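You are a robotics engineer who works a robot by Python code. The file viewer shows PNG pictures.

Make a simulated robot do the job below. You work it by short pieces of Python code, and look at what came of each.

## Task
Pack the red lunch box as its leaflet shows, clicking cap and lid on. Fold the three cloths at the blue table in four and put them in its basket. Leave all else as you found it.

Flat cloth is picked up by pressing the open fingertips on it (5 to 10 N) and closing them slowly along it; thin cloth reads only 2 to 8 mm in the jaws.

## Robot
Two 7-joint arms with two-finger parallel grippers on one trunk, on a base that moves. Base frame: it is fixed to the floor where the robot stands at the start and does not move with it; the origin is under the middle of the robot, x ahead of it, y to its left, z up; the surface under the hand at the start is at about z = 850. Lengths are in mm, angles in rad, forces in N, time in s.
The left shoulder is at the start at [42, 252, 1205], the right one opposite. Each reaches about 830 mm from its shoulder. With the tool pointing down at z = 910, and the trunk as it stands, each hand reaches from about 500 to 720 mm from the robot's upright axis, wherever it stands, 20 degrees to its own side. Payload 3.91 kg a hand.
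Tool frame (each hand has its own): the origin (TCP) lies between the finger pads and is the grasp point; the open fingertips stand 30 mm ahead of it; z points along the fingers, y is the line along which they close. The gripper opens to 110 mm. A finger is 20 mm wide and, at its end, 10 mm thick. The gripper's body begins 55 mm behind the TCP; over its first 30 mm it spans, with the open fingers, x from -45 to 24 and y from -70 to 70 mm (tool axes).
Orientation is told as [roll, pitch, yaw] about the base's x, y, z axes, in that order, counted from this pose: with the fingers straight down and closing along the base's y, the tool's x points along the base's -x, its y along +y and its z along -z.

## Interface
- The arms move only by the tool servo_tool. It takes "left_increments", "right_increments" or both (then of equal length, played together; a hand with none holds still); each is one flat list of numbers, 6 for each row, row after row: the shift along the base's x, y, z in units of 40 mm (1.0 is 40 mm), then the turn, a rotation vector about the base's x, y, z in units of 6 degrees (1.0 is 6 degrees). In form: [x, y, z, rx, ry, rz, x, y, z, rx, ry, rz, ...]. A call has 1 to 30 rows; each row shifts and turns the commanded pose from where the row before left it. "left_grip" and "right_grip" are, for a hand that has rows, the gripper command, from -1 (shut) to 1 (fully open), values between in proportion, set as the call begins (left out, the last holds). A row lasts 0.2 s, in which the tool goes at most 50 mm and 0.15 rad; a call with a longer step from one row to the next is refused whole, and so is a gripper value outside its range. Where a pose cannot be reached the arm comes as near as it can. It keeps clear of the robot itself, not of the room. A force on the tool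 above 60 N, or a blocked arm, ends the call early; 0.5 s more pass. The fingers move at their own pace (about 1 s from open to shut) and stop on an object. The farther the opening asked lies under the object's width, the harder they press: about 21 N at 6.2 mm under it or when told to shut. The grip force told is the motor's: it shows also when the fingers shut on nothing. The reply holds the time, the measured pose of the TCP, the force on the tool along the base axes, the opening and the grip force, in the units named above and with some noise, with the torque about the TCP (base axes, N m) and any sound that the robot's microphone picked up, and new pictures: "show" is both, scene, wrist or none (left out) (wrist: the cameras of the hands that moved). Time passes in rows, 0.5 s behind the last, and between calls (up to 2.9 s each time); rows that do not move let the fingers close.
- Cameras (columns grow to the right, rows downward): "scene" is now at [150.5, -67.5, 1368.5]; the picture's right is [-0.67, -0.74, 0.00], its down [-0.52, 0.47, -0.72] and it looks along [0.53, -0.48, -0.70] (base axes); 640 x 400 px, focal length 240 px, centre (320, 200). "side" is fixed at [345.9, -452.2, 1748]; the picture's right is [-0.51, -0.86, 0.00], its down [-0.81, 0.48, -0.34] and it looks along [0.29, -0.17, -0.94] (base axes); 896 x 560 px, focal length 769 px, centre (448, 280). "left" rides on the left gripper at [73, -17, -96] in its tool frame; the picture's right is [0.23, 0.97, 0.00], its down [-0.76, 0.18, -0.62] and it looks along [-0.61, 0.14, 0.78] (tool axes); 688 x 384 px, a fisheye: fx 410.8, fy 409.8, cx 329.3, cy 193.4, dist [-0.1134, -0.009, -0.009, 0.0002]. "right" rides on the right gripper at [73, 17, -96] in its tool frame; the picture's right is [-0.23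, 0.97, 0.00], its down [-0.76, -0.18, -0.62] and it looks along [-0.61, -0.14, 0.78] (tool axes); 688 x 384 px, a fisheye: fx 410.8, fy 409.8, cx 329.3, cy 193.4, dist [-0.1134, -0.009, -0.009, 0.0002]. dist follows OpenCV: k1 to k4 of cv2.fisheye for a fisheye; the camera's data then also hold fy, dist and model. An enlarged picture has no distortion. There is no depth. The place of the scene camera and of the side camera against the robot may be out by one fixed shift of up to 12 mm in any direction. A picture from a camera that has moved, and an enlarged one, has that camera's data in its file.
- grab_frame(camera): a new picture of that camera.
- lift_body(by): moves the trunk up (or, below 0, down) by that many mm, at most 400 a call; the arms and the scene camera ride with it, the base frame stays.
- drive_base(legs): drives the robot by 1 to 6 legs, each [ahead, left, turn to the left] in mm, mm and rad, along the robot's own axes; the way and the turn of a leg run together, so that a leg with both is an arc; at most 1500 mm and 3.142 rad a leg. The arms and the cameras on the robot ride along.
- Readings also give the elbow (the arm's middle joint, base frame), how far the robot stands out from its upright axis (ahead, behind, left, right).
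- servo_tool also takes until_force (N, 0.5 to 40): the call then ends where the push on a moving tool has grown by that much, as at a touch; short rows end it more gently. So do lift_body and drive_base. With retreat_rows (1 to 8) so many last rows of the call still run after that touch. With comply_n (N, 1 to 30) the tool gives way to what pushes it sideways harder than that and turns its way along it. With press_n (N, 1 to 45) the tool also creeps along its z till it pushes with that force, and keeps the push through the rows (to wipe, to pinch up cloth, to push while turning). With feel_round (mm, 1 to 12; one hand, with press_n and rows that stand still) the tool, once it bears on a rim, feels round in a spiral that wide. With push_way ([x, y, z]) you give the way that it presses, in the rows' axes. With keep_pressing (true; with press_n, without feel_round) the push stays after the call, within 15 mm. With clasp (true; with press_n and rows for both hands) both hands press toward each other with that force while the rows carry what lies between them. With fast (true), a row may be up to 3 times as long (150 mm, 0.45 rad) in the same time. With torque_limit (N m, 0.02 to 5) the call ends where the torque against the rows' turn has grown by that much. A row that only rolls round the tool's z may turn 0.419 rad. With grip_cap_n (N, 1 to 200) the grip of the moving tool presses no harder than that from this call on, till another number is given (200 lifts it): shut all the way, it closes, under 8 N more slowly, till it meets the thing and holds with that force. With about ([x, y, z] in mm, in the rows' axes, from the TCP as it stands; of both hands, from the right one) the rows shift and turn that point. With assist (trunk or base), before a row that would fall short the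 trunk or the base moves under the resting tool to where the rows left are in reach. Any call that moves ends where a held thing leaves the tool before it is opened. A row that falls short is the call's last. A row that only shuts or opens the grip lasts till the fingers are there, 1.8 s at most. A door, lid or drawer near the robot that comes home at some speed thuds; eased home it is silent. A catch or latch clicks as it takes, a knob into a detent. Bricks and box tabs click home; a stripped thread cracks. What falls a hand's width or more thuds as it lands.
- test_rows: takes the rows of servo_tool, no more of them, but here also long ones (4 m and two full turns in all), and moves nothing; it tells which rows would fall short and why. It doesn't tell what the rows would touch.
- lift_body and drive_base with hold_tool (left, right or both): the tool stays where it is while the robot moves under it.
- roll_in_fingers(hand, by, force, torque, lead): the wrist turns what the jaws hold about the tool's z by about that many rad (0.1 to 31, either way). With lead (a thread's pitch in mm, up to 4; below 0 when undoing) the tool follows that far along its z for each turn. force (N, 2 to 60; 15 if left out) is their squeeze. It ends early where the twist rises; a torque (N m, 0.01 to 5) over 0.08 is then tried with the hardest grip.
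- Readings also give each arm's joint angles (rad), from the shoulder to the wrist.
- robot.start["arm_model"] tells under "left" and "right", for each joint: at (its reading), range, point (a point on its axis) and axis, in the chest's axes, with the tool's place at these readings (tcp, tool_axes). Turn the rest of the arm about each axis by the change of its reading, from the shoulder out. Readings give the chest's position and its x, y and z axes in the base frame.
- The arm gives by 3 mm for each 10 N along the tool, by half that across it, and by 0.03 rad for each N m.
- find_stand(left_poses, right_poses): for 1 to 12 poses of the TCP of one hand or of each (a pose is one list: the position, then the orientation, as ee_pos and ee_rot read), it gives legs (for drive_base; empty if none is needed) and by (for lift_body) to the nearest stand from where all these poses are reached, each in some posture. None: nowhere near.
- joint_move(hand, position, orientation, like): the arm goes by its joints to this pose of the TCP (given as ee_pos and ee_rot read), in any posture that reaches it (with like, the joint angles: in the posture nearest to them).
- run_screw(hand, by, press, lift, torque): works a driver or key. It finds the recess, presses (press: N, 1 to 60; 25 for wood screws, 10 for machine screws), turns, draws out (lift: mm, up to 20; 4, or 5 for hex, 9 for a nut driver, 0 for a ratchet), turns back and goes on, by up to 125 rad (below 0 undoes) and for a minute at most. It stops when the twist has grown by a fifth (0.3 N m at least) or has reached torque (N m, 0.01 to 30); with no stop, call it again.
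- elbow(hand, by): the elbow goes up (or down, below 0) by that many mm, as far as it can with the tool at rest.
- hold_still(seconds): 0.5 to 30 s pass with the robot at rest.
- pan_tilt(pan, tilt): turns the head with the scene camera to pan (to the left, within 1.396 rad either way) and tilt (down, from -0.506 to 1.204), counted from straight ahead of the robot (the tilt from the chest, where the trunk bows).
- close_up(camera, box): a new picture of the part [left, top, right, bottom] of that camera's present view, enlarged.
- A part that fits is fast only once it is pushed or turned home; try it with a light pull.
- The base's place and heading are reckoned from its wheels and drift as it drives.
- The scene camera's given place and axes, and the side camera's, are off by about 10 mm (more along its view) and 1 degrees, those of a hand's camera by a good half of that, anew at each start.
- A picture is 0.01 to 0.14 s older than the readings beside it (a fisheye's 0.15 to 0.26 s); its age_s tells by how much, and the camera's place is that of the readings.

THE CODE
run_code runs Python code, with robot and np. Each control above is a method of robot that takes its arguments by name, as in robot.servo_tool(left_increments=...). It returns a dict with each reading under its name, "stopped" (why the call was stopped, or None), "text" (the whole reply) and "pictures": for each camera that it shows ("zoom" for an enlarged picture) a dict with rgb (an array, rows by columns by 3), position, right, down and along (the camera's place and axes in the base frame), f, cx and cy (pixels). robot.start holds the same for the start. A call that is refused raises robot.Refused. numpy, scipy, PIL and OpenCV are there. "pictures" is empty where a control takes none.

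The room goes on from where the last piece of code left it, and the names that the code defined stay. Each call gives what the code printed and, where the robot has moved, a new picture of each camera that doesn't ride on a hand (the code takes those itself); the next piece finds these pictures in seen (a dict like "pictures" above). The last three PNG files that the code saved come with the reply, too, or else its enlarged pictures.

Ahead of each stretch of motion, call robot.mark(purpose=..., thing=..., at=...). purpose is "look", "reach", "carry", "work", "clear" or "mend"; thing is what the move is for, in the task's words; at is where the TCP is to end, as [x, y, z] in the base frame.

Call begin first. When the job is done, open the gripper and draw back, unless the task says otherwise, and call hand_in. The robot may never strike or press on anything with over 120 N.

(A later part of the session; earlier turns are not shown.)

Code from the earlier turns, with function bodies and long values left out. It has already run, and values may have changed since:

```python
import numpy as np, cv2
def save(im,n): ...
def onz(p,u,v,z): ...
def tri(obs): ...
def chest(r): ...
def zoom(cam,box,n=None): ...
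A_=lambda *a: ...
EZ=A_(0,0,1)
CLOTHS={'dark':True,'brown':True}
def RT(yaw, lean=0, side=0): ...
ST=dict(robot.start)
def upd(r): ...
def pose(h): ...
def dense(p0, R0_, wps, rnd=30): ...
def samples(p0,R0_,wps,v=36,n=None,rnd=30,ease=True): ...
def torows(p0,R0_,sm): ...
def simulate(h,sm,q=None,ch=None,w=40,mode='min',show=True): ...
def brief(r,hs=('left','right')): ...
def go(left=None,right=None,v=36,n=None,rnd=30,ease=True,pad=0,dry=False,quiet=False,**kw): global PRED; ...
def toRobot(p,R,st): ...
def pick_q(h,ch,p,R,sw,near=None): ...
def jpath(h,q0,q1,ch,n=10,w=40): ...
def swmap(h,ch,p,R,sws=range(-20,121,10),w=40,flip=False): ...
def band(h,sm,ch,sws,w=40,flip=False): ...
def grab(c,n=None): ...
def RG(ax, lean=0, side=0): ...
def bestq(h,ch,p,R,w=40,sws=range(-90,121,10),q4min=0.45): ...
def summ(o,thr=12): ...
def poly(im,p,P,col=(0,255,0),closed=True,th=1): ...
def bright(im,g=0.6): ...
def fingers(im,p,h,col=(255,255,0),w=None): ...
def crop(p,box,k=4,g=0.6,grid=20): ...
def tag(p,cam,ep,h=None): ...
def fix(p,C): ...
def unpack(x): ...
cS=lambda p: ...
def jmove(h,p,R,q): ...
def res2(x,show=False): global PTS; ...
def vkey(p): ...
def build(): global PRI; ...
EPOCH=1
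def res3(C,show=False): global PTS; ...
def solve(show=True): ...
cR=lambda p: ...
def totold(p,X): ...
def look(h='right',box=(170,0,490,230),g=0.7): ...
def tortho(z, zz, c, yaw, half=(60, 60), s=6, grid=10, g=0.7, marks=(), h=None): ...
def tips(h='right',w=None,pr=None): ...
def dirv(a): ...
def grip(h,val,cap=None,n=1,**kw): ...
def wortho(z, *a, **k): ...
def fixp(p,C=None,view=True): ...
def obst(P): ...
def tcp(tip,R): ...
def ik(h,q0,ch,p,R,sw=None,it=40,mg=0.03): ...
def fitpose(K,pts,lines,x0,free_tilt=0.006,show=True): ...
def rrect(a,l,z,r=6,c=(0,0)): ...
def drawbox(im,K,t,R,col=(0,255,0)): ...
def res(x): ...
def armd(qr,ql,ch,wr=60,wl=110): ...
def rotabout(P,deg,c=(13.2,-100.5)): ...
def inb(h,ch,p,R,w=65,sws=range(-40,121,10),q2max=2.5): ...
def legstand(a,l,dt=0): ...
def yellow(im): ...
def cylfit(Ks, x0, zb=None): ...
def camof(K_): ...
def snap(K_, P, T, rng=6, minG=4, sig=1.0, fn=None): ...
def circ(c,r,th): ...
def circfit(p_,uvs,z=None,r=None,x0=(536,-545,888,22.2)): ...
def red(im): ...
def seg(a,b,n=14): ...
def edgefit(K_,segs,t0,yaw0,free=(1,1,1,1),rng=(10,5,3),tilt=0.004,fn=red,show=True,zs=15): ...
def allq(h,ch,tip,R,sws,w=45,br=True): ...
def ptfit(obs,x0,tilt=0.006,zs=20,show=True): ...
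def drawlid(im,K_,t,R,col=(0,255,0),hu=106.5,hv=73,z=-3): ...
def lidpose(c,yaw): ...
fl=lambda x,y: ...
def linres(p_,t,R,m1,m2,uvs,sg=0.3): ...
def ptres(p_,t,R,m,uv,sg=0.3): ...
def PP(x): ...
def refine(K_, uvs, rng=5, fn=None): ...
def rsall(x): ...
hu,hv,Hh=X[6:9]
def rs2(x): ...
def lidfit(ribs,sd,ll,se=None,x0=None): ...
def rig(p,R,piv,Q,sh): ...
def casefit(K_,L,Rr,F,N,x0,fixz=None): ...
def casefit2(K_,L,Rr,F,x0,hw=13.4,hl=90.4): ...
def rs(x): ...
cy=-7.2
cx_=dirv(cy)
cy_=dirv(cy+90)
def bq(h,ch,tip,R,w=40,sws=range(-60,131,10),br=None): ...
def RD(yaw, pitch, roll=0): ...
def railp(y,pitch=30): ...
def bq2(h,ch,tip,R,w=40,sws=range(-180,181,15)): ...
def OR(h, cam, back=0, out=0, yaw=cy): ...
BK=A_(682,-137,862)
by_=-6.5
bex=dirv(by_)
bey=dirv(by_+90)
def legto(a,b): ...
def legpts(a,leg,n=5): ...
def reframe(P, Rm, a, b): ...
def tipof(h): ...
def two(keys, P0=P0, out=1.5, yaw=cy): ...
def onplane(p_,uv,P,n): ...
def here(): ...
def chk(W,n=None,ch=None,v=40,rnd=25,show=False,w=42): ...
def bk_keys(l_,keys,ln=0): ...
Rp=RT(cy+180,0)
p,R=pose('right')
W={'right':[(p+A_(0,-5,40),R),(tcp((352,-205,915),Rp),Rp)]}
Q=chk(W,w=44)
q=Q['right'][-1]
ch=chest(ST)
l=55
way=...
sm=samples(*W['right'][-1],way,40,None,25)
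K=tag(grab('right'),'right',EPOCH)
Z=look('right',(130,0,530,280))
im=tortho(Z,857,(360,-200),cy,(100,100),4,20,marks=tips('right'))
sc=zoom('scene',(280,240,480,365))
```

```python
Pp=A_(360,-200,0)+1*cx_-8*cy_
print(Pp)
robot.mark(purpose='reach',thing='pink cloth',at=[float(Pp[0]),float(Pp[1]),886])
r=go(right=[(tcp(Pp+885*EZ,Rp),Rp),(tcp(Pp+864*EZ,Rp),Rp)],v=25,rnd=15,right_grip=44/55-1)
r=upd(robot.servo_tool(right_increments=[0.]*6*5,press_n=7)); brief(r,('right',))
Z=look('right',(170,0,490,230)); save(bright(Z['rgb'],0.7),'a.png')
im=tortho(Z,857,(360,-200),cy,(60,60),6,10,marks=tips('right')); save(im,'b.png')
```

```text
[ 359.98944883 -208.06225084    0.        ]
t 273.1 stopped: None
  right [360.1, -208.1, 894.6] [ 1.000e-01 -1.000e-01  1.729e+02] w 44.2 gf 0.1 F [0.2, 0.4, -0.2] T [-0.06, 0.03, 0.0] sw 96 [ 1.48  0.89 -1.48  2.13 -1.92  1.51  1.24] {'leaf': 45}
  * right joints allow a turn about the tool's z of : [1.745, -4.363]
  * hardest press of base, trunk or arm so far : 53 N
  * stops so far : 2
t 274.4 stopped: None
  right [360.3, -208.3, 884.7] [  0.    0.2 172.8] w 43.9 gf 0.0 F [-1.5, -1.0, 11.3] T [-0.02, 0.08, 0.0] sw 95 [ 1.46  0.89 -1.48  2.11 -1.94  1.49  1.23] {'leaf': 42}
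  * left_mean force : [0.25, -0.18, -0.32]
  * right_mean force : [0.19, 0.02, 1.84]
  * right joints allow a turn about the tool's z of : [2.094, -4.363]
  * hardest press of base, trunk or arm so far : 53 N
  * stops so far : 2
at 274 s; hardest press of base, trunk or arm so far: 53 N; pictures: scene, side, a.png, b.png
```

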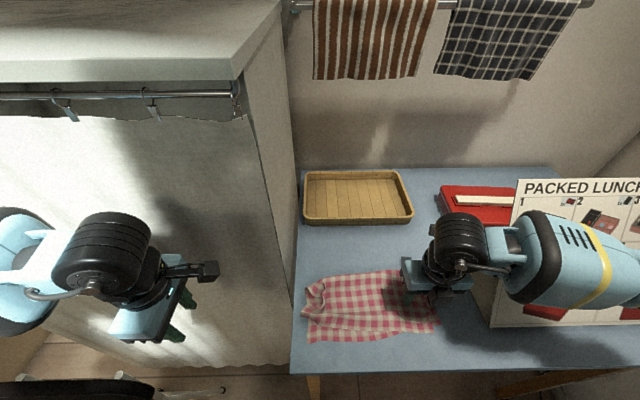

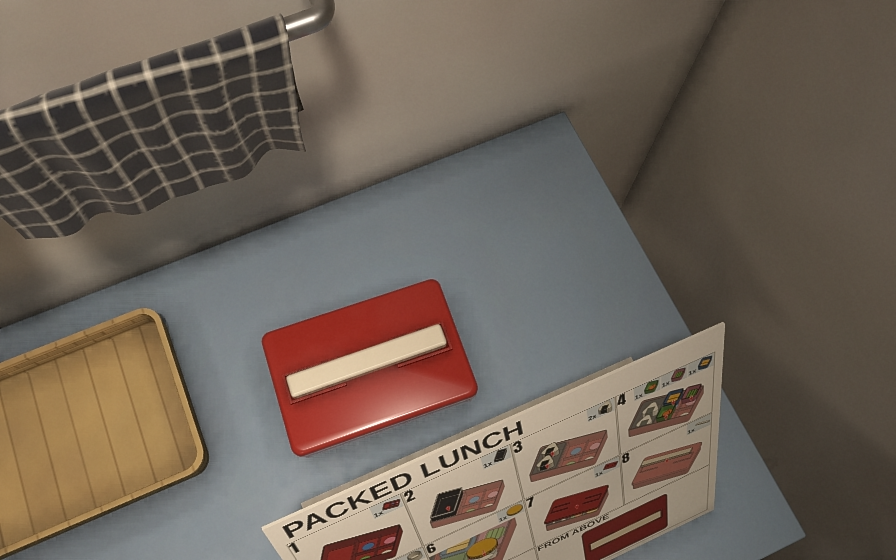

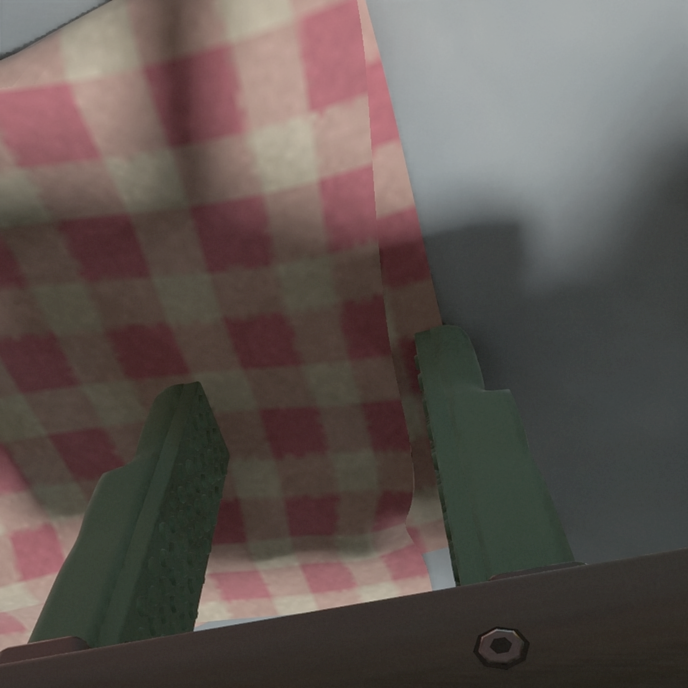

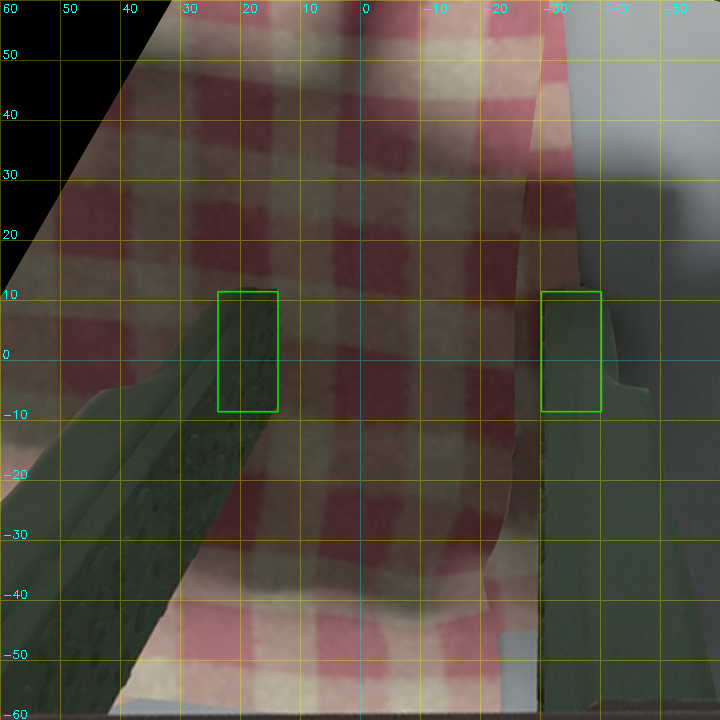

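```python
robot.mark(purpose='work',thing='pink cloth',at=[360,-208,885])
r=grip('right',-1,cap=7.5,n=1,press_n=7)
Z=look('right',(170,0,490,230)); save(bright(Z['rgb'],0.7),'a.png')
sc=zoom('scene',(280,240,480,365)); save(bright(sc['rgb'],0.7),'c.png')
```

```text
t 278.2 stopped: None
  right [360.5, -207.2, 884.9] [4.000e-01 1.000e-01 1.729e+02] w 3.0 gf 8.5 F [-0.9, -0.8, 7.6] T [-0.03, 0.06, 0.0] sw 96 [ 1.46  0.88 -1.48  2.11 -1.94  1.5   1.24] {'leaf': 42}
  * right joints allow a turn about the tool's z of : [2.094, -4.363]
  * hardest press of base, trunk or arm so far : 53 N
  * stops so far : 2
at 278 s; hardest press of base, trunk or arm so far: 53 N; pictures: scene, side, a.png, c.png
```

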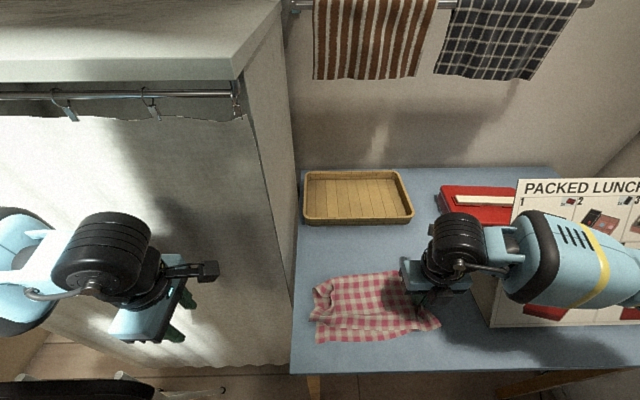

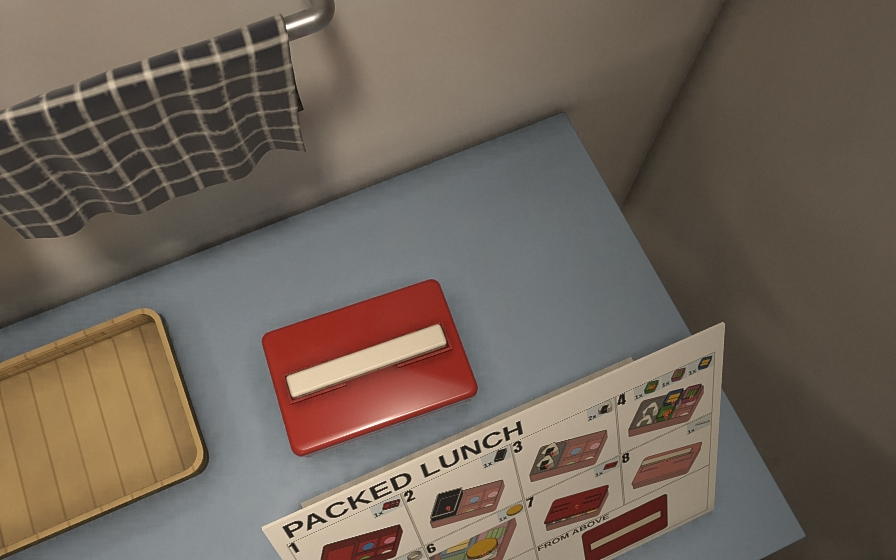

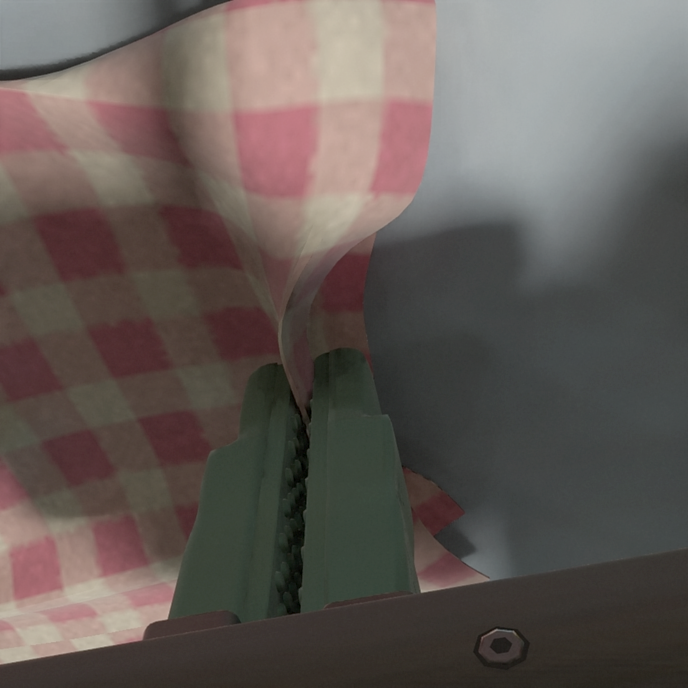

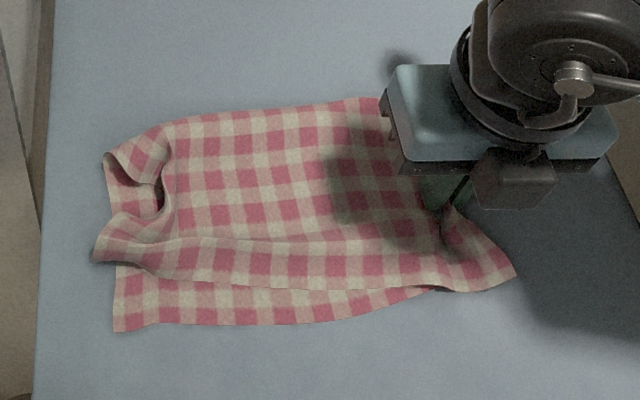

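```python
robot.mark(purpose='carry',thing='pink cloth',at=[365,-170,1030])
r=grip('right',-1,cap=200,n=1)
r=go(right=[(tcp((362,-195,915),Rp),Rp),(tcp((365,-165,990),RT(170,0)),RT(170,0))],v=28,pad=1)
K=grab('right'); save(bright(K['rgb'],0.7),'a.png')
sc=zoom('scene',(280,200,500,365)); save(bright(sc['rgb'],0.7),'c.png')
```

```text
t 278.7 stopped: None
  right [360.4, -207.3, 885.0] [  0.3   0.2 172.9] w 2.8 gf 20.7 F [-0.7, 0.7, 7.2] T [0.01, 0.06, -0.01] sw 96 [ 1.46  0.88 -1.48  2.11 -1.94  1.5   1.23] {'leaf': 42}
  * left_mean force : [0.24, -0.15, -0.35]
  * right_mean force : [-0.71, 0.06, 7.34]
  * right joints allow a turn about the tool's z of : [2.094, -4.363]
  * hardest press of base, trunk or arm so far : 53 N
  * stops so far : 2
t 280.5 stopped: None
  right [364.5, -165.6, 1017.7] [ 1.000e-01 -4.000e-01  1.701e+02] w 2.8 gf 21.0 F [0.1, 0.4, -0.5] T [-0.06, 0.02, -0.01] sw 100 [ 1.69  0.77 -1.32  2.17 -1.63  1.74  1.44] {}
  * right joints allow a turn about the tool's z of : [1.571, -4.363]
  * hardest press of base, trunk or arm so far : 53 N
  * stops so far : 2
at 281 s; hardest press of base, trunk or arm so far: 53 N; pictures: scene, side, a.png, c.png
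```

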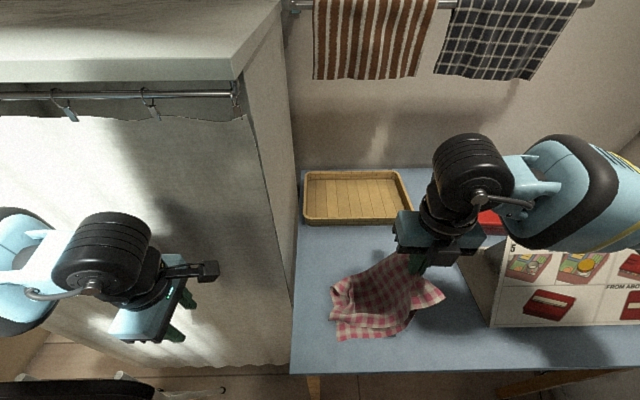

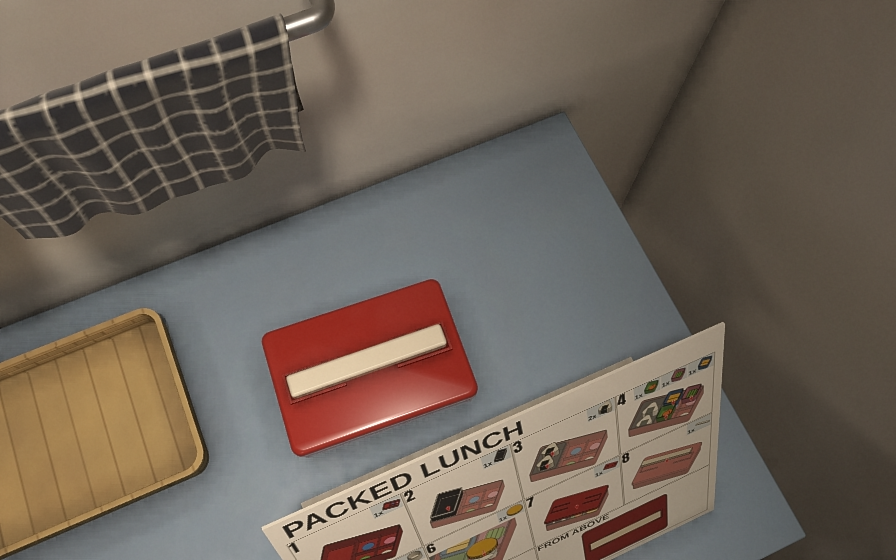

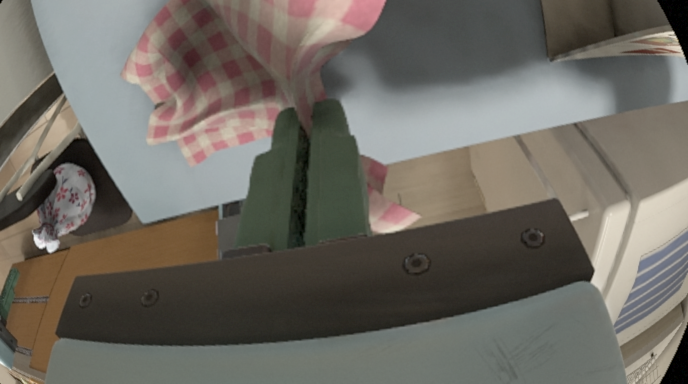

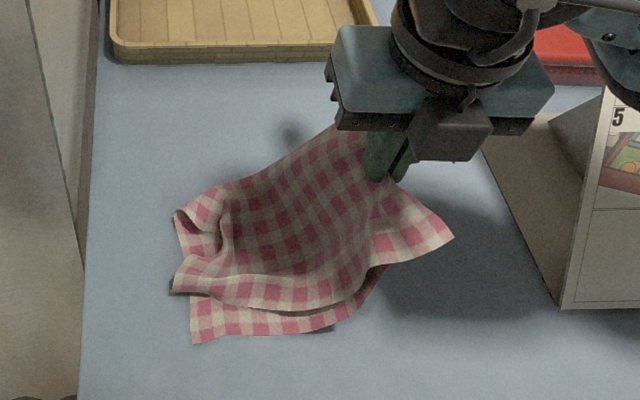

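```python
l=55
W={'right':[(tcp((420,-130,1110),RT(150,0,5)),RT(150,0,5)),(tcp((500,-100,1165),RT(112,0,14)),RT(112,0,14))]+bk_keys(l,[(-75,295,25)])}
Q=chk(W,w=3,show=True)
```

```text
0 [ 372. -161. 1034.] ok sw 100 [ 1.72  0.75 -1.3   2.15 -1.6   1.76  1.48] {}
1 [ 386. -152. 1067.] ok sw 101 [ 1.77  0.71 -1.26  2.09 -1.54  1.78  1.56] {}
2 [ 401. -143. 1100.] ok sw 102 [ 1.83  0.66 -1.22  2.02 -1.49  1.81  1.64] {}
3 [ 415. -135. 1131.] ok sw 103 [ 1.89  0.62 -1.2   1.94 -1.46  1.83  1.72] {}
4 [ 429. -128. 1147.] ok sw 103 [ 1.92  0.59 -1.19  1.88 -1.46  1.83  1.81] {}
5 [ 442. -123. 1157.] ok sw 103 [ 1.94  0.56 -1.19  1.84 -1.48  1.82  1.91] {}
6 [ 456. -118. 1167.] ok sw 103 [ 1.96  0.54 -1.19  1.8  -1.51  1.81  2.01] {}
7 [ 469. -112. 1177.] ok sw 103 [ 1.98  0.51 -1.2   1.75 -1.53  1.8   2.1 ] {}
8 [ 483. -107. 1187.] ok sw 103 [ 2.    0.48 -1.2   1.7  -1.56  1.8   2.2 ] {}
9 [ 500. -101. 1193.] ok sw 102 [ 2.02  0.45 -1.21  1.65 -1.6   1.78  2.29] {}
10 [ 524.  -94. 1191.] ok sw 101 [ 2.03  0.4  -1.24  1.58 -1.67  1.75  2.37] {}
11 [ 549.  -87. 1189.] ok sw 100 [ 2.03  0.35 -1.27  1.5  -1.75  1.72  2.44] {'self': 78}
12 [ 574.  -80. 1187.] ok sw 99 [ 2.04  0.3  -1.29  1.41 -1.82  1.69  2.51] {'cab': 80, 'self': 71}
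13 [ 592.  -75. 1185.] ok sw 98 [ 2.05  0.25 -1.31  1.34 -1.87  1.67  2.57] {'cab': 74, 'self': 65}
14 [ 601.  -72. 1184.] ok sw 98 [ 2.05  0.23 -1.32  1.3  -1.89  1.66  2.59] {'cab': 71, 'self': 62}
right n 15 err 0 min {'self': 62, 'cab': 71} jm 0.17 end [ 2.05  0.23 -1.32  1.3  -1.89  1.66  2.59] sw 98
  arms 231
at 281 s; hardest press of base, trunk or arm so far: 53 N; pictures: none, as the robot has not moved
```

```python
robot.mark(purpose='carry',thing='pink cloth',at=[600,-72,1184])
r=go(**W,v=34,pad=3)
K=grab('right'); save(bright(K['rgb'],0.7),'a.png')
sc=zoom('scene',(260,90,480,270)); save(bright(sc['rgb'],0.7),'c.png')
L=grab('left'); save(bright(L['rgb'],0.7),'b.png')
```

```text
t 284.8 stopped: None
  right [600.8, -71.9, 1183.5] [-25.    0.   83.5] w 2.8 gf 20.5 F [-0.3, 0.7, 0.0] T [-0.09, -0.01, -0.03] sw 91 [ 2.12  0.24 -1.44  1.3  -1.79  1.59  2.61] {'cab': 70, 'self': 63}
  * left_mean force : [0.24, -0.4, -0.56]
  * right_mean force : [-0.23, 0.78, 0.1]
  * right joints allow a turn about the tool's z of : [0.349, -5.585]
  * hardest press of base, trunk or arm so far : 53 N
  * stops so far : 2
at 285 s; hardest press of base, trunk or arm so far: 53 N; pictures: scene, side, a.png, c.png, b.png
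```

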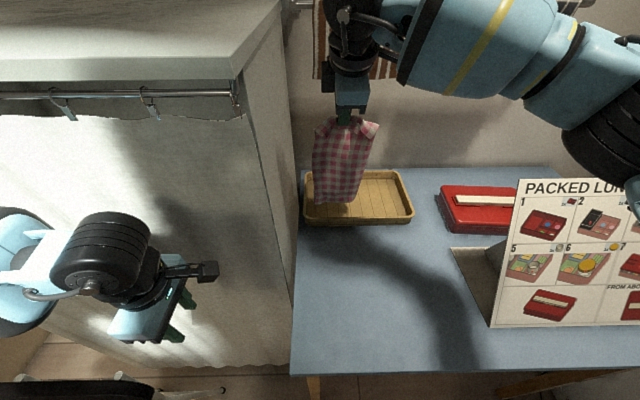

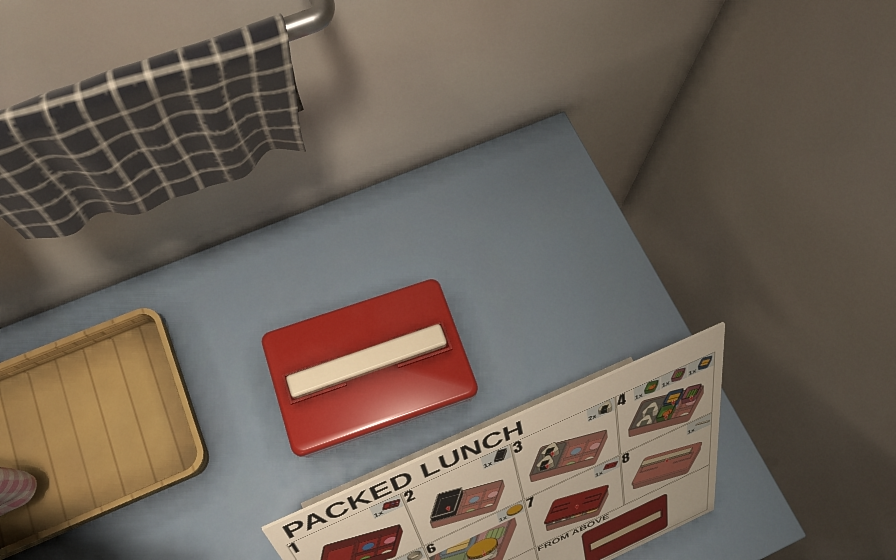

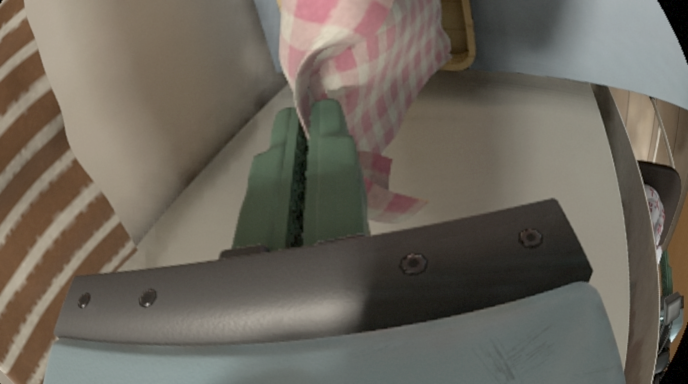

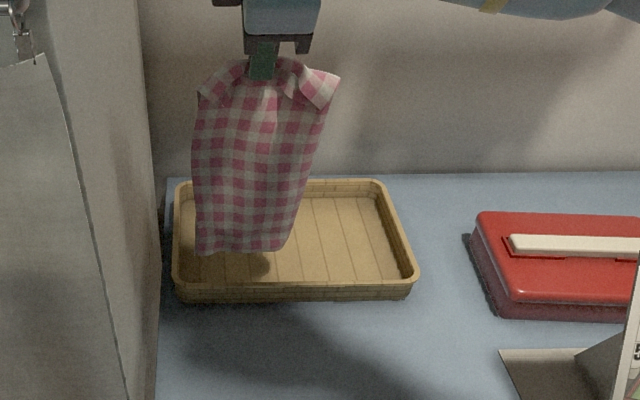

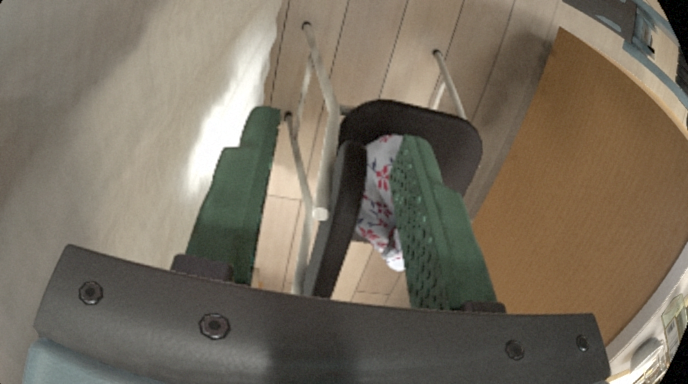

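```python
S1=tag(zoom('scene',(296,160,396,222)),'scene',EPOCH); save(bright(S1['rgb'],0.7),'a.png')
S2=tag(zoom('side',(0,430,160,530)),'side',EPOCH); save(bright(S2['rgb'],0.7),'b.png')
H=look('right',(260,0,490,230)); save(bright(H['rgb'],0.7),'c.png')
print(S1['rgb'].shape,S2['rgb'].shape,H['rgb'].shape)
```

```text
(400, 640, 3) (560, 896, 3) (688, 688, 3)
at 286 s; hardest press of base, trunk or arm so far: 53 N; pictures: a.png, b.png, c.png
```

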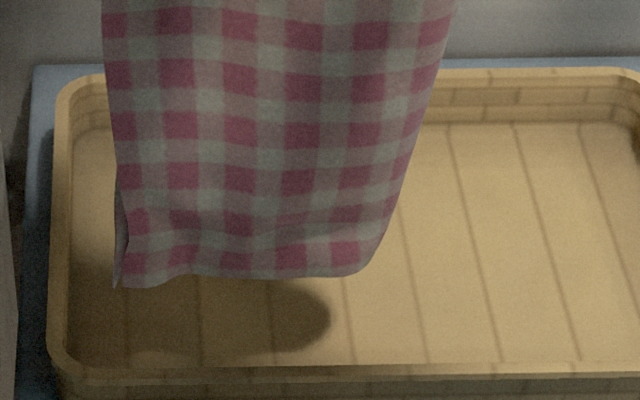

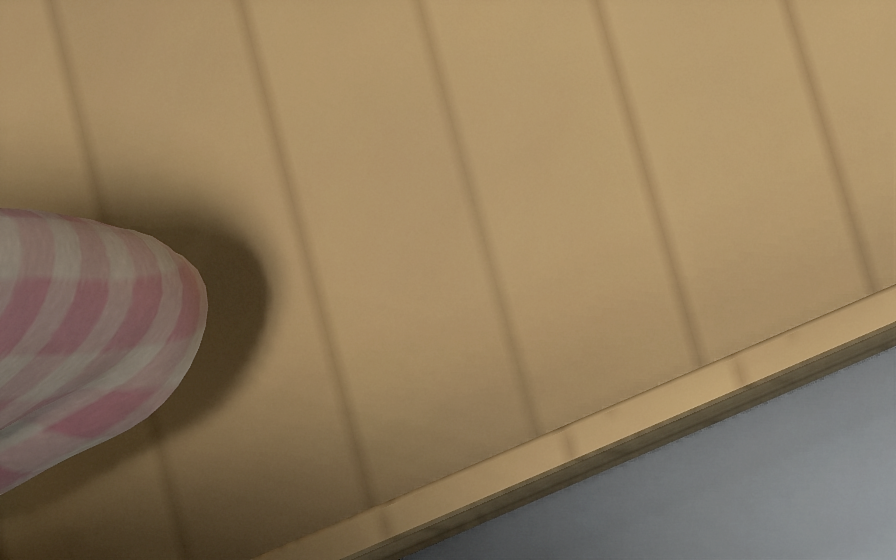

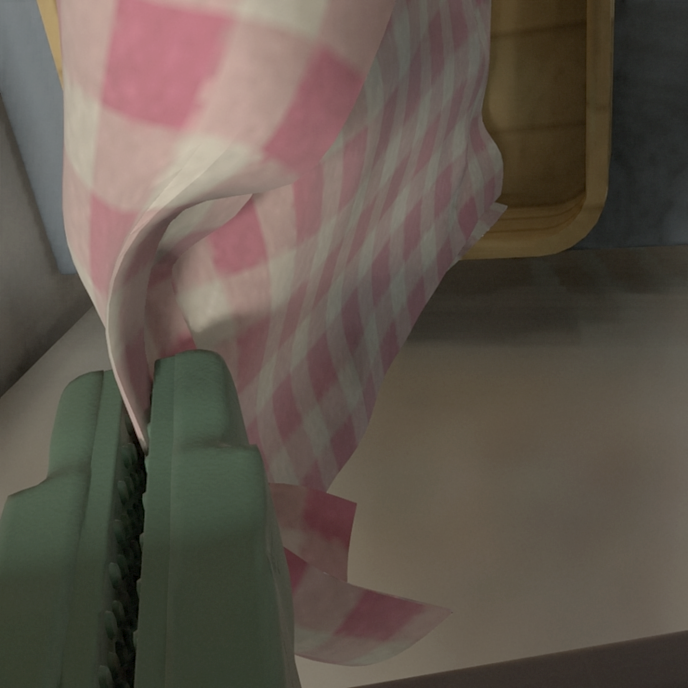

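```python
def bkc(P): D=np.array(P)-BK; return np.array([D@bex,D@bey,D[2]]).round(0)
X,res=tri([(camof(S1),122,288),(camof(H),505,207)]); print(X,res,bkc(X))
print('tip',bkc(tipof('right')))
for uv in[(122,288),(360,272),(240,277)]:
    for s_ in(-70,-55,-40): print(uv,s_,bkc(onplane(camof(S1),uv,BK+s_*bex,bex)))
for z_ in (890,905,920): print('side fold end',bkc(onz(camof(S2),207,300,z_)))
# basket inner rim corners from the scene
S3=tag(zoom('scene',(290,155,430,240)),'scene',EPOCH)
im=tortho(S3,895,BK,by_,(120,170),3,20); save(im,'a.png')
S4=tag(zoom('side',(0,280,260,560)),'side',EPOCH)
im=tortho(S4,895,BK,by_,(120,170),3,20); save(im,'b.png')
im=tortho(S4,862,BK,by_,(120,170),3,20); save(im,'c.png')
```

```text
[623.3  -9.7 916.1] [1.1 1.1] [-73. 120.  54.]
tip [-75.  55. 294.]
(122, 288) -70 [-70. 119.  50.]
(122, 288) -55 [-55. 119.  35.]
(122, 288) -40 [-40. 119.  19.]
(360, 272) -70 [-70.  17.  59.]
(360, 272) -55 [-55.  13.  44.]
(360, 272) -40 [-40.  10.  28.]
(240, 277) -70 [-70.  68.  57.]
(240, 277) -55 [-55.  67.  41.]
(240, 277) -40 [-40.  65.  26.]
side fold end [-42.  24.  28.]
side fold end [-46.  18.  43.]
side fold end [-50.  11.  58.]
at 286 s; hardest press of base, trunk or arm so far: 53 N; pictures: a.png, b.png, c.png
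```

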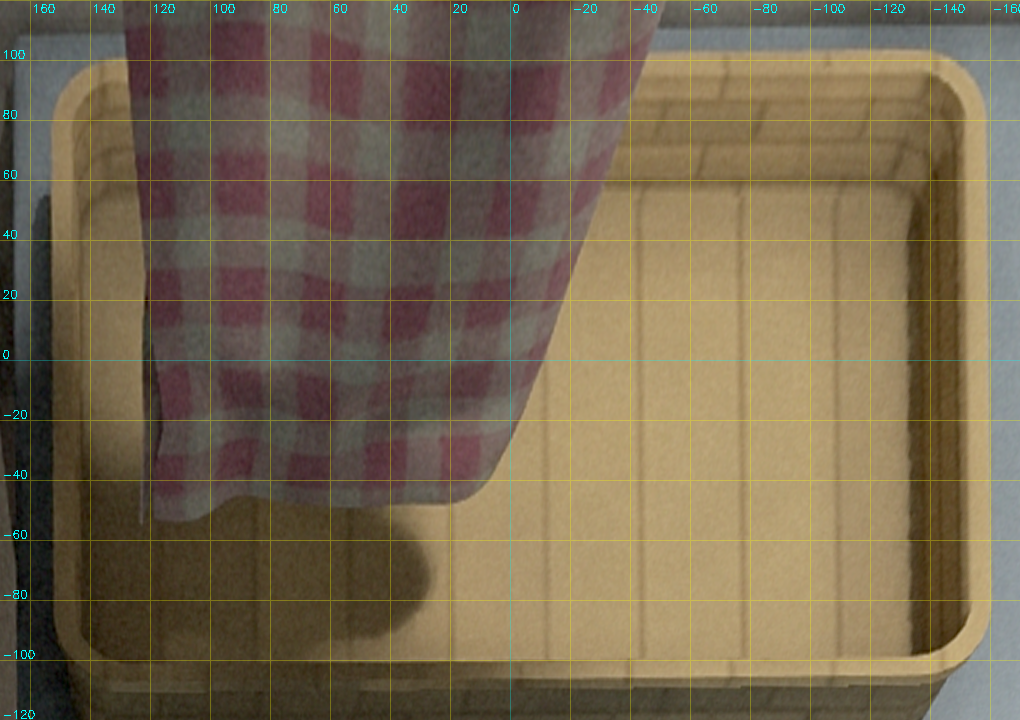

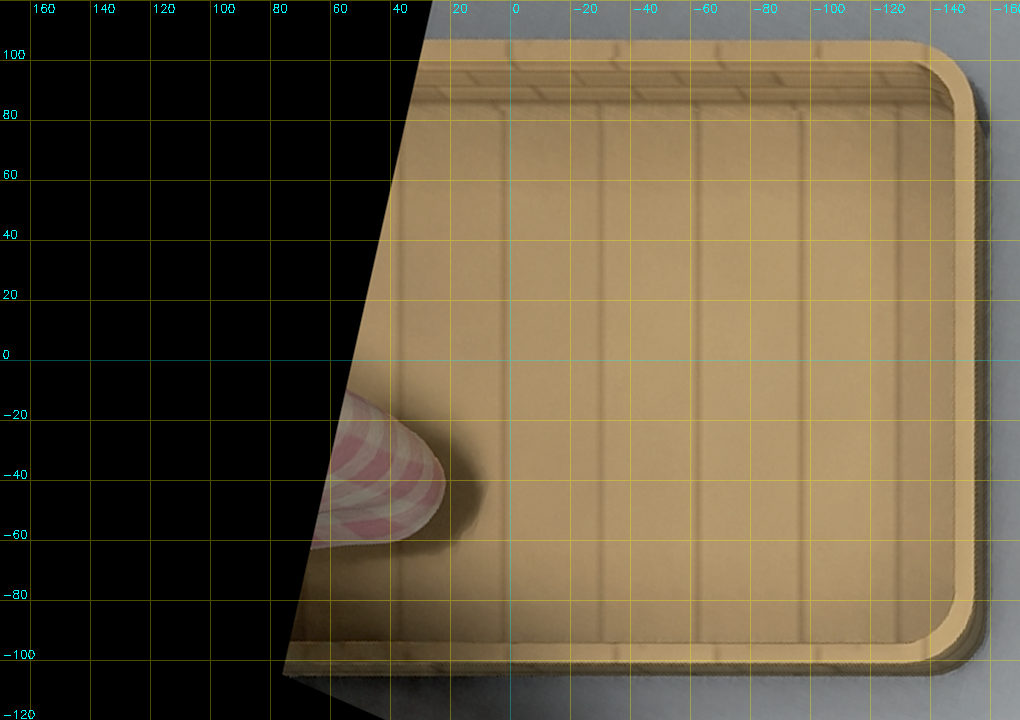

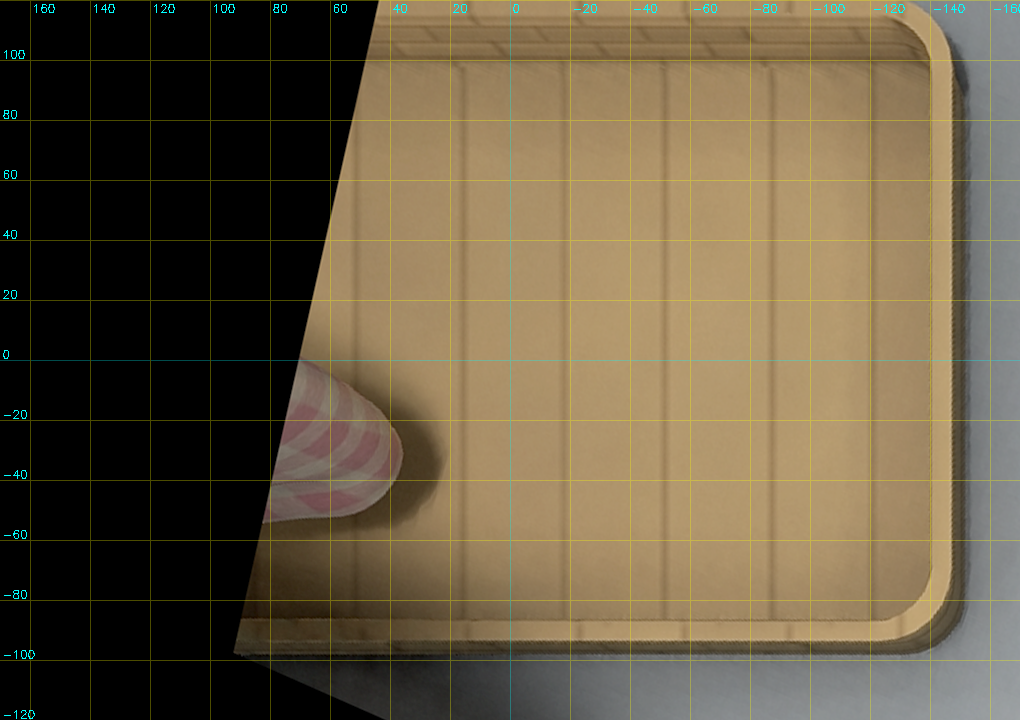

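```python
l=61
W={'right':bk_keys(l,[(-84,248,25),(-55,234,28),(60,120,42)])}
Q=chk(W,w=3,show=True,v=24)
W2={'right':bk_keys(l,[(15,82,33),(-38,32,25),(-45,16,25)])}
o=simulate('right',samples(*W['right'][-1],W2['right'],24,None,25),q=Q['right'][-1],w=25)
```

```text
0 [ 599.  -70. 1172.] ok sw 91 [ 2.11  0.25 -1.45  1.33 -1.8   1.58  2.63] {'cab': 69, 'self': 64}
1 [ 596.  -68. 1151.] ok sw 91 [ 2.07  0.26 -1.46  1.37 -1.83  1.55  2.67] {'cab': 67, 'self': 65}
2 [ 603.  -67. 1134.] ok sw 90 [ 2.05  0.25 -1.48  1.37 -1.86  1.52  2.67] {'cab': 65, 'self': 65}
3 [ 619.  -68. 1121.] ok sw 90 [ 2.03  0.24 -1.5   1.33 -1.91  1.47  2.66] {'cab': 65, 'self': 63}
4 [ 636.  -70. 1106.] ok sw 90 [ 2.    0.23 -1.52  1.28 -1.95  1.41  2.65] {'cab': 65, 'self': 62}
5 [ 651.  -72. 1089.] ok sw 89 [ 1.97  0.21 -1.54  1.24 -2.    1.35  2.64] {'cab': 65, 'brown': 74, 'self': 60}
6 [ 666.  -74. 1072.] ok sw 89 [ 1.95  0.19 -1.56  1.19 -2.05  1.29  2.63] {'cab': 65, 'brown': 63, 'self': 59}
7 [ 681.  -76. 1056.] ok sw 89 [ 1.92  0.17 -1.58  1.13 -2.09  1.23  2.62] {'cab': 65, 'brown': 56, 'self': 57}
8 [ 697.  -77. 1039.] ok sw 89 [ 1.89  0.15 -1.6   1.07 -2.13  1.16  2.61] {'cab': 65, 'brown': 54, 'self': 54}
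9 [ 712.  -79. 1023.] ok sw 88 [ 1.86  0.11 -1.61  0.99 -2.17  1.09  2.6 ] {'cab': 65, 'brown': 58, 'self': 51}
10 [ 723.  -80. 1010.] ok sw 88 [ 1.83  0.09 -1.62  0.92 -2.19  1.04  2.59] {'cab': 65, 'brown': 64, 'self': 48}
11 [ 729.  -81. 1004.] ok sw 88 [ 1.82  0.07 -1.63  0.88 -2.2   1.01  2.58] {'cab': 66, 'brown': 68, 'self': 46}
right n 12 err 0 min {'cab': 65, 'self': 46, 'brown': 54} jm 0.33 end [ 1.82  0.07 -1.63  0.88 -2.2   1.01  2.58] sw 89
  arms 242
0 [721. -80. 997.] ok sw 88 [ 1.82  0.08 -1.62  0.91 -2.19  1.03  2.59] {'cab': 65, 'brown': 76, 'self': 48}
1 [704. -78. 984.] ok sw 89 [ 1.8   0.1  -1.62  0.96 -2.15  1.08  2.59] {'cab': 65, 'self': 50}
2 [689. -76. 970.] ok sw 89 [ 1.79  0.12 -1.62  1.   -2.13  1.11  2.6 ] {'leaf': 79, 'cab': 65, 'self': 53}
3 [673. -75. 955.] ok sw 90 [ 1.77  0.14 -1.62  1.05 -2.11  1.14  2.61] {'leaf': 75, 'cab': 65, 'self': 55}
4 [658. -73. 940.] ok sw 90 [ 1.75  0.15 -1.63  1.09 -2.09  1.16  2.63] {'leaf': 70, 'cab': 65, 'self': 58}
5 [644. -71. 925.] ok sw 90 [ 1.73  0.17 -1.63  1.13 -2.09  1.18  2.65] {'leaf': 67, 'cab': 65, 'self': 60}
6 [635. -70. 912.] ok sw 90 [ 1.71  0.18 -1.64  1.15 -2.09  1.18  2.67] {'leaf': 64, 'cab': 65, 'self': 61}
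7 [632. -70. 905.] ok sw 90 [ 1.7   0.18 -1.65  1.16 -2.1   1.17  2.68] {'leaf': 63, 'cab': 65, 'self': 61}
at 286 s; hardest press of base, trunk or arm so far: 53 N; pictures: none, as the robot has not moved
```

```python
robot.mark(purpose='work',thing='pink cloth',at=[729,-81,1004])
r=go(**W,v=22,rnd=20,pad=1)
def views():
    global S3,S4,Hh
    S3=tag(zoom('scene',(280,140,440,240)),'scene',EPOCH); save(bright(S3['rgb'],0.7),'a.png')
    S4=tag(zoom('side',(0,290,260,560)),'side',EPOCH); save(bright(S4['rgb'],0.8),'b.png')
    Hh=tag(grab('right'),'right',EPOCH); save(bright(Hh['rgb'],0.7),'c.png')
views()
```

```text
t 289.2 stopped: None
  right [728.6, -81.3, 1003.8] [-42.2   0.2  83.4] w 2.8 gf 20.9 F [-0.2, 1.1, 0.4] T [-0.12, 0.05, -0.1] sw 88 [ 1.82  0.07 -1.63  0.87 -2.21  1.    2.59] {'cab': 66, 'brown': 69, 'self': 46}
  * right joints allow a turn about the tool's z of : [0.524, -5.585]
  * hardest press of base, trunk or arm so far : 53 N
  * stops so far : 2
at 289 s; hardest press of base, trunk or arm so far: 53 N; pictures: scene, side, a.png, b.png, c.png
```

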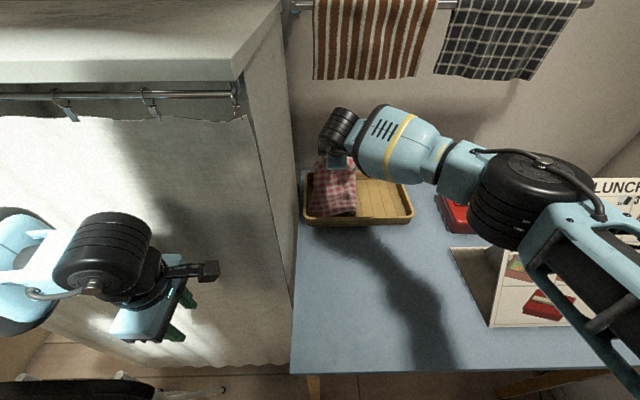

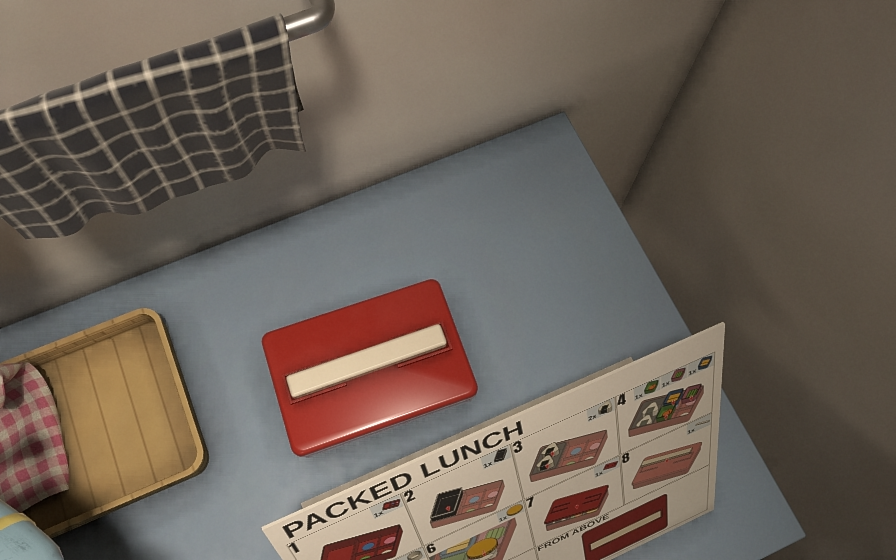

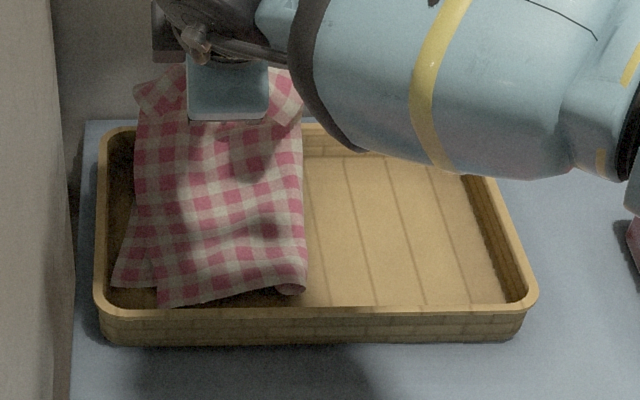

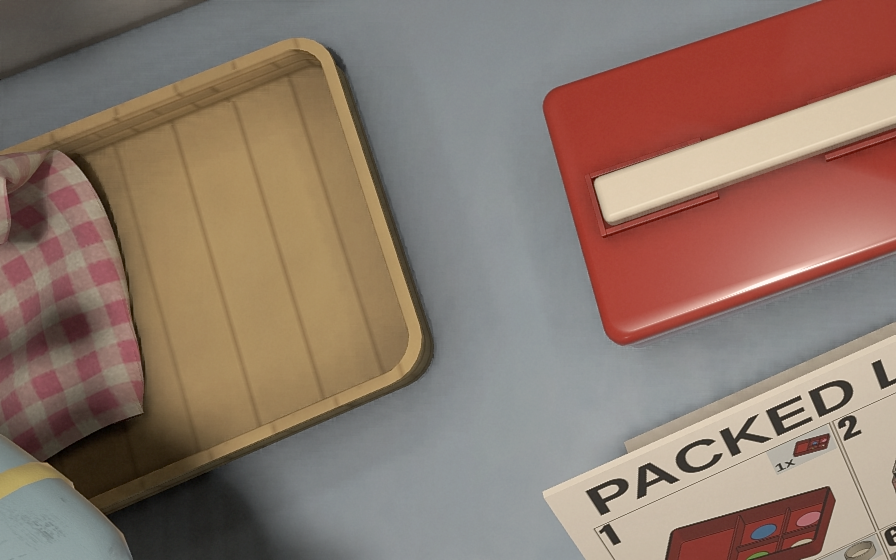

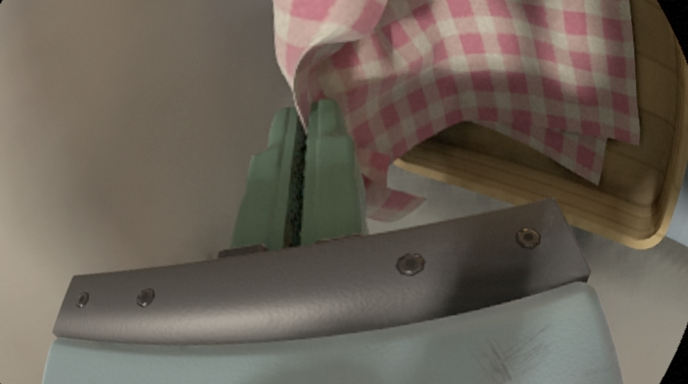

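```python
im=tortho(S3,868,BK,by_,(120,170),3,20); save(im,'a.png')
im=tortho(S4,875,BK,by_,(120,170),3,20); save(im,'b.png')
H=look('right',(380,0,688,260)); im=tortho(H,866,BK+60*bey,by_,(120,100),3,20); save(im,'c.png')
```

```text
at 289 s; hardest press of base, trunk or arm so far: 53 N; pictures: a.png, b.png, c.png
```

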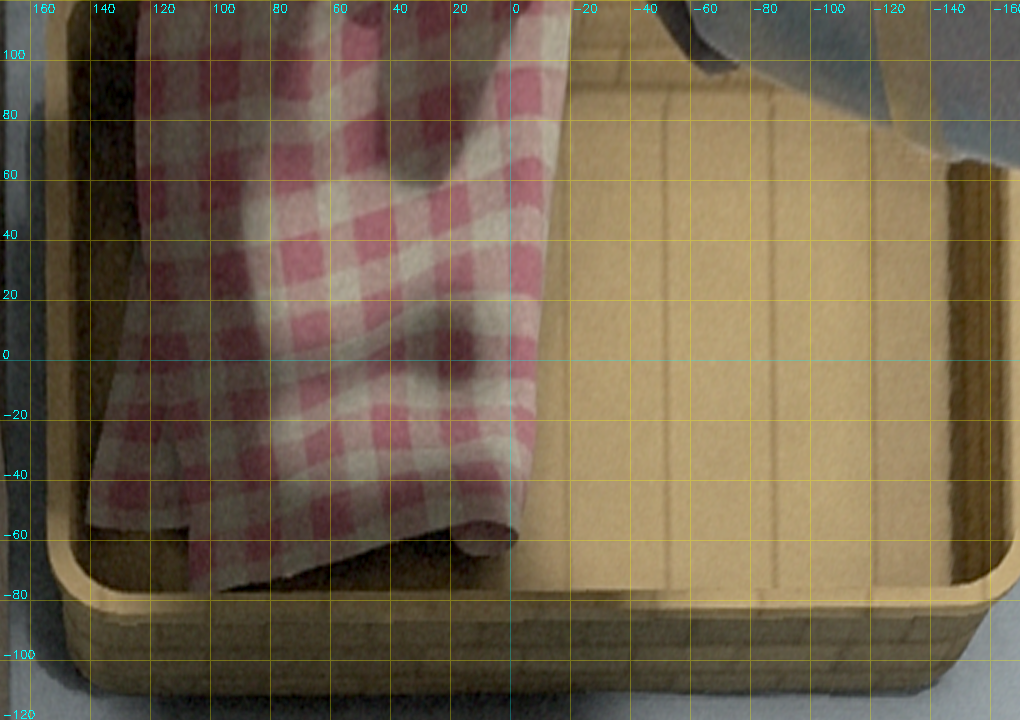

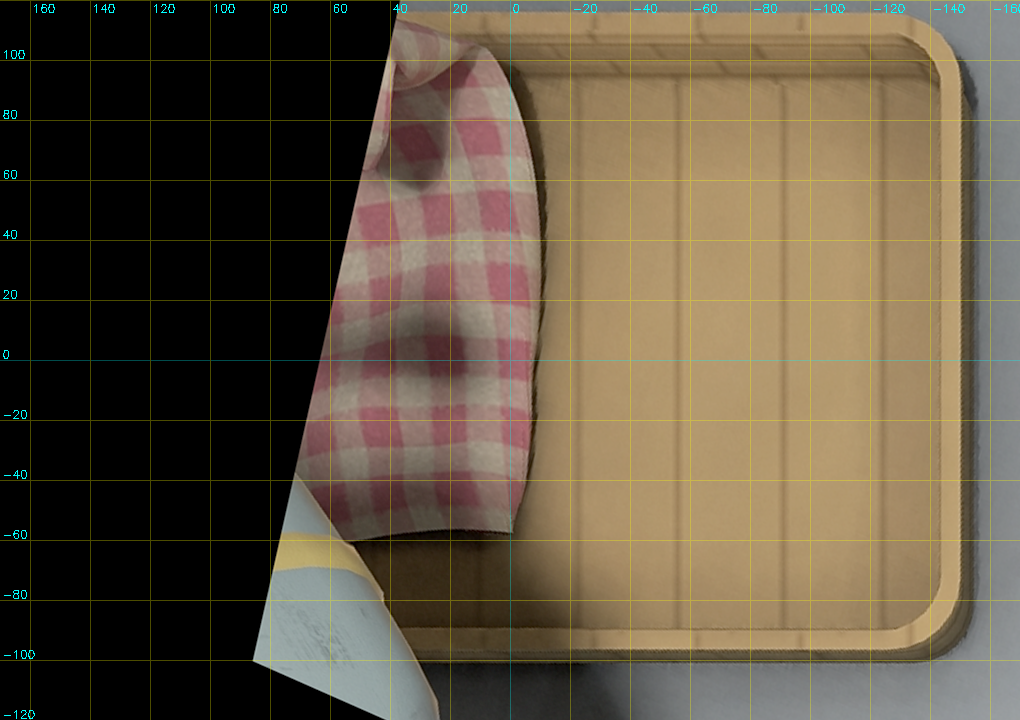

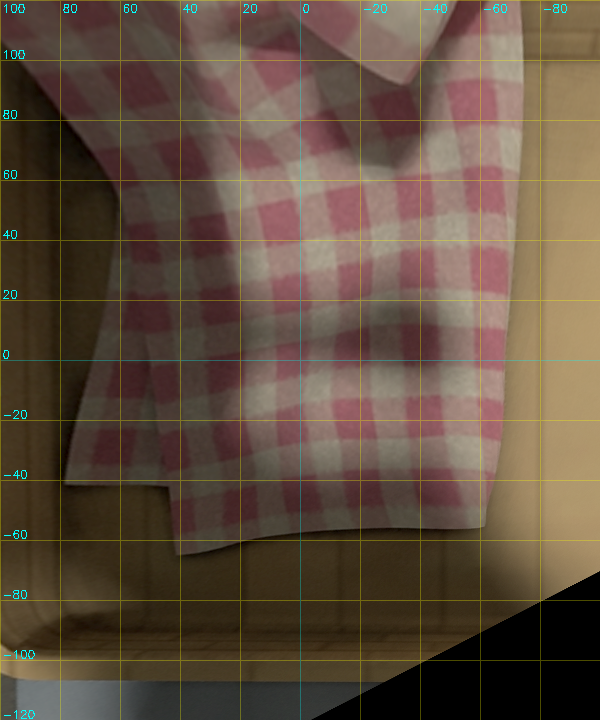

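```python
W2={'right':bk_keys(63,[(20,86,33),(-32,42,25),(-40,24,25)])}
robot.mark(purpose='work',thing='pink cloth',at=[637,-68,913])
r=go(**W2,v=20,rnd=20,pad=1)
views()
```

```text
t 291.4 stopped: None
  right [636.9, -67.8, 913.4] [-24.8  -0.2  83.5] w 2.8 gf 20.9 F [-0.2, 0.8, 0.2] T [-0.1, -0.02, -0.03] sw 92 [ 1.7   0.16 -1.62  1.12 -2.09  1.18  2.65] {'leaf': 67, 'cab': 63, 'self': 59}
  * right joints allow a turn about the tool's z of : [0.349, -5.76]
  * hardest press of base, trunk or arm so far : 53 N
  * stops so far : 2
at 292 s; hardest press of base, trunk or arm so far: 53 N; pictures: scene, side, a.png, b.png, c.png
```

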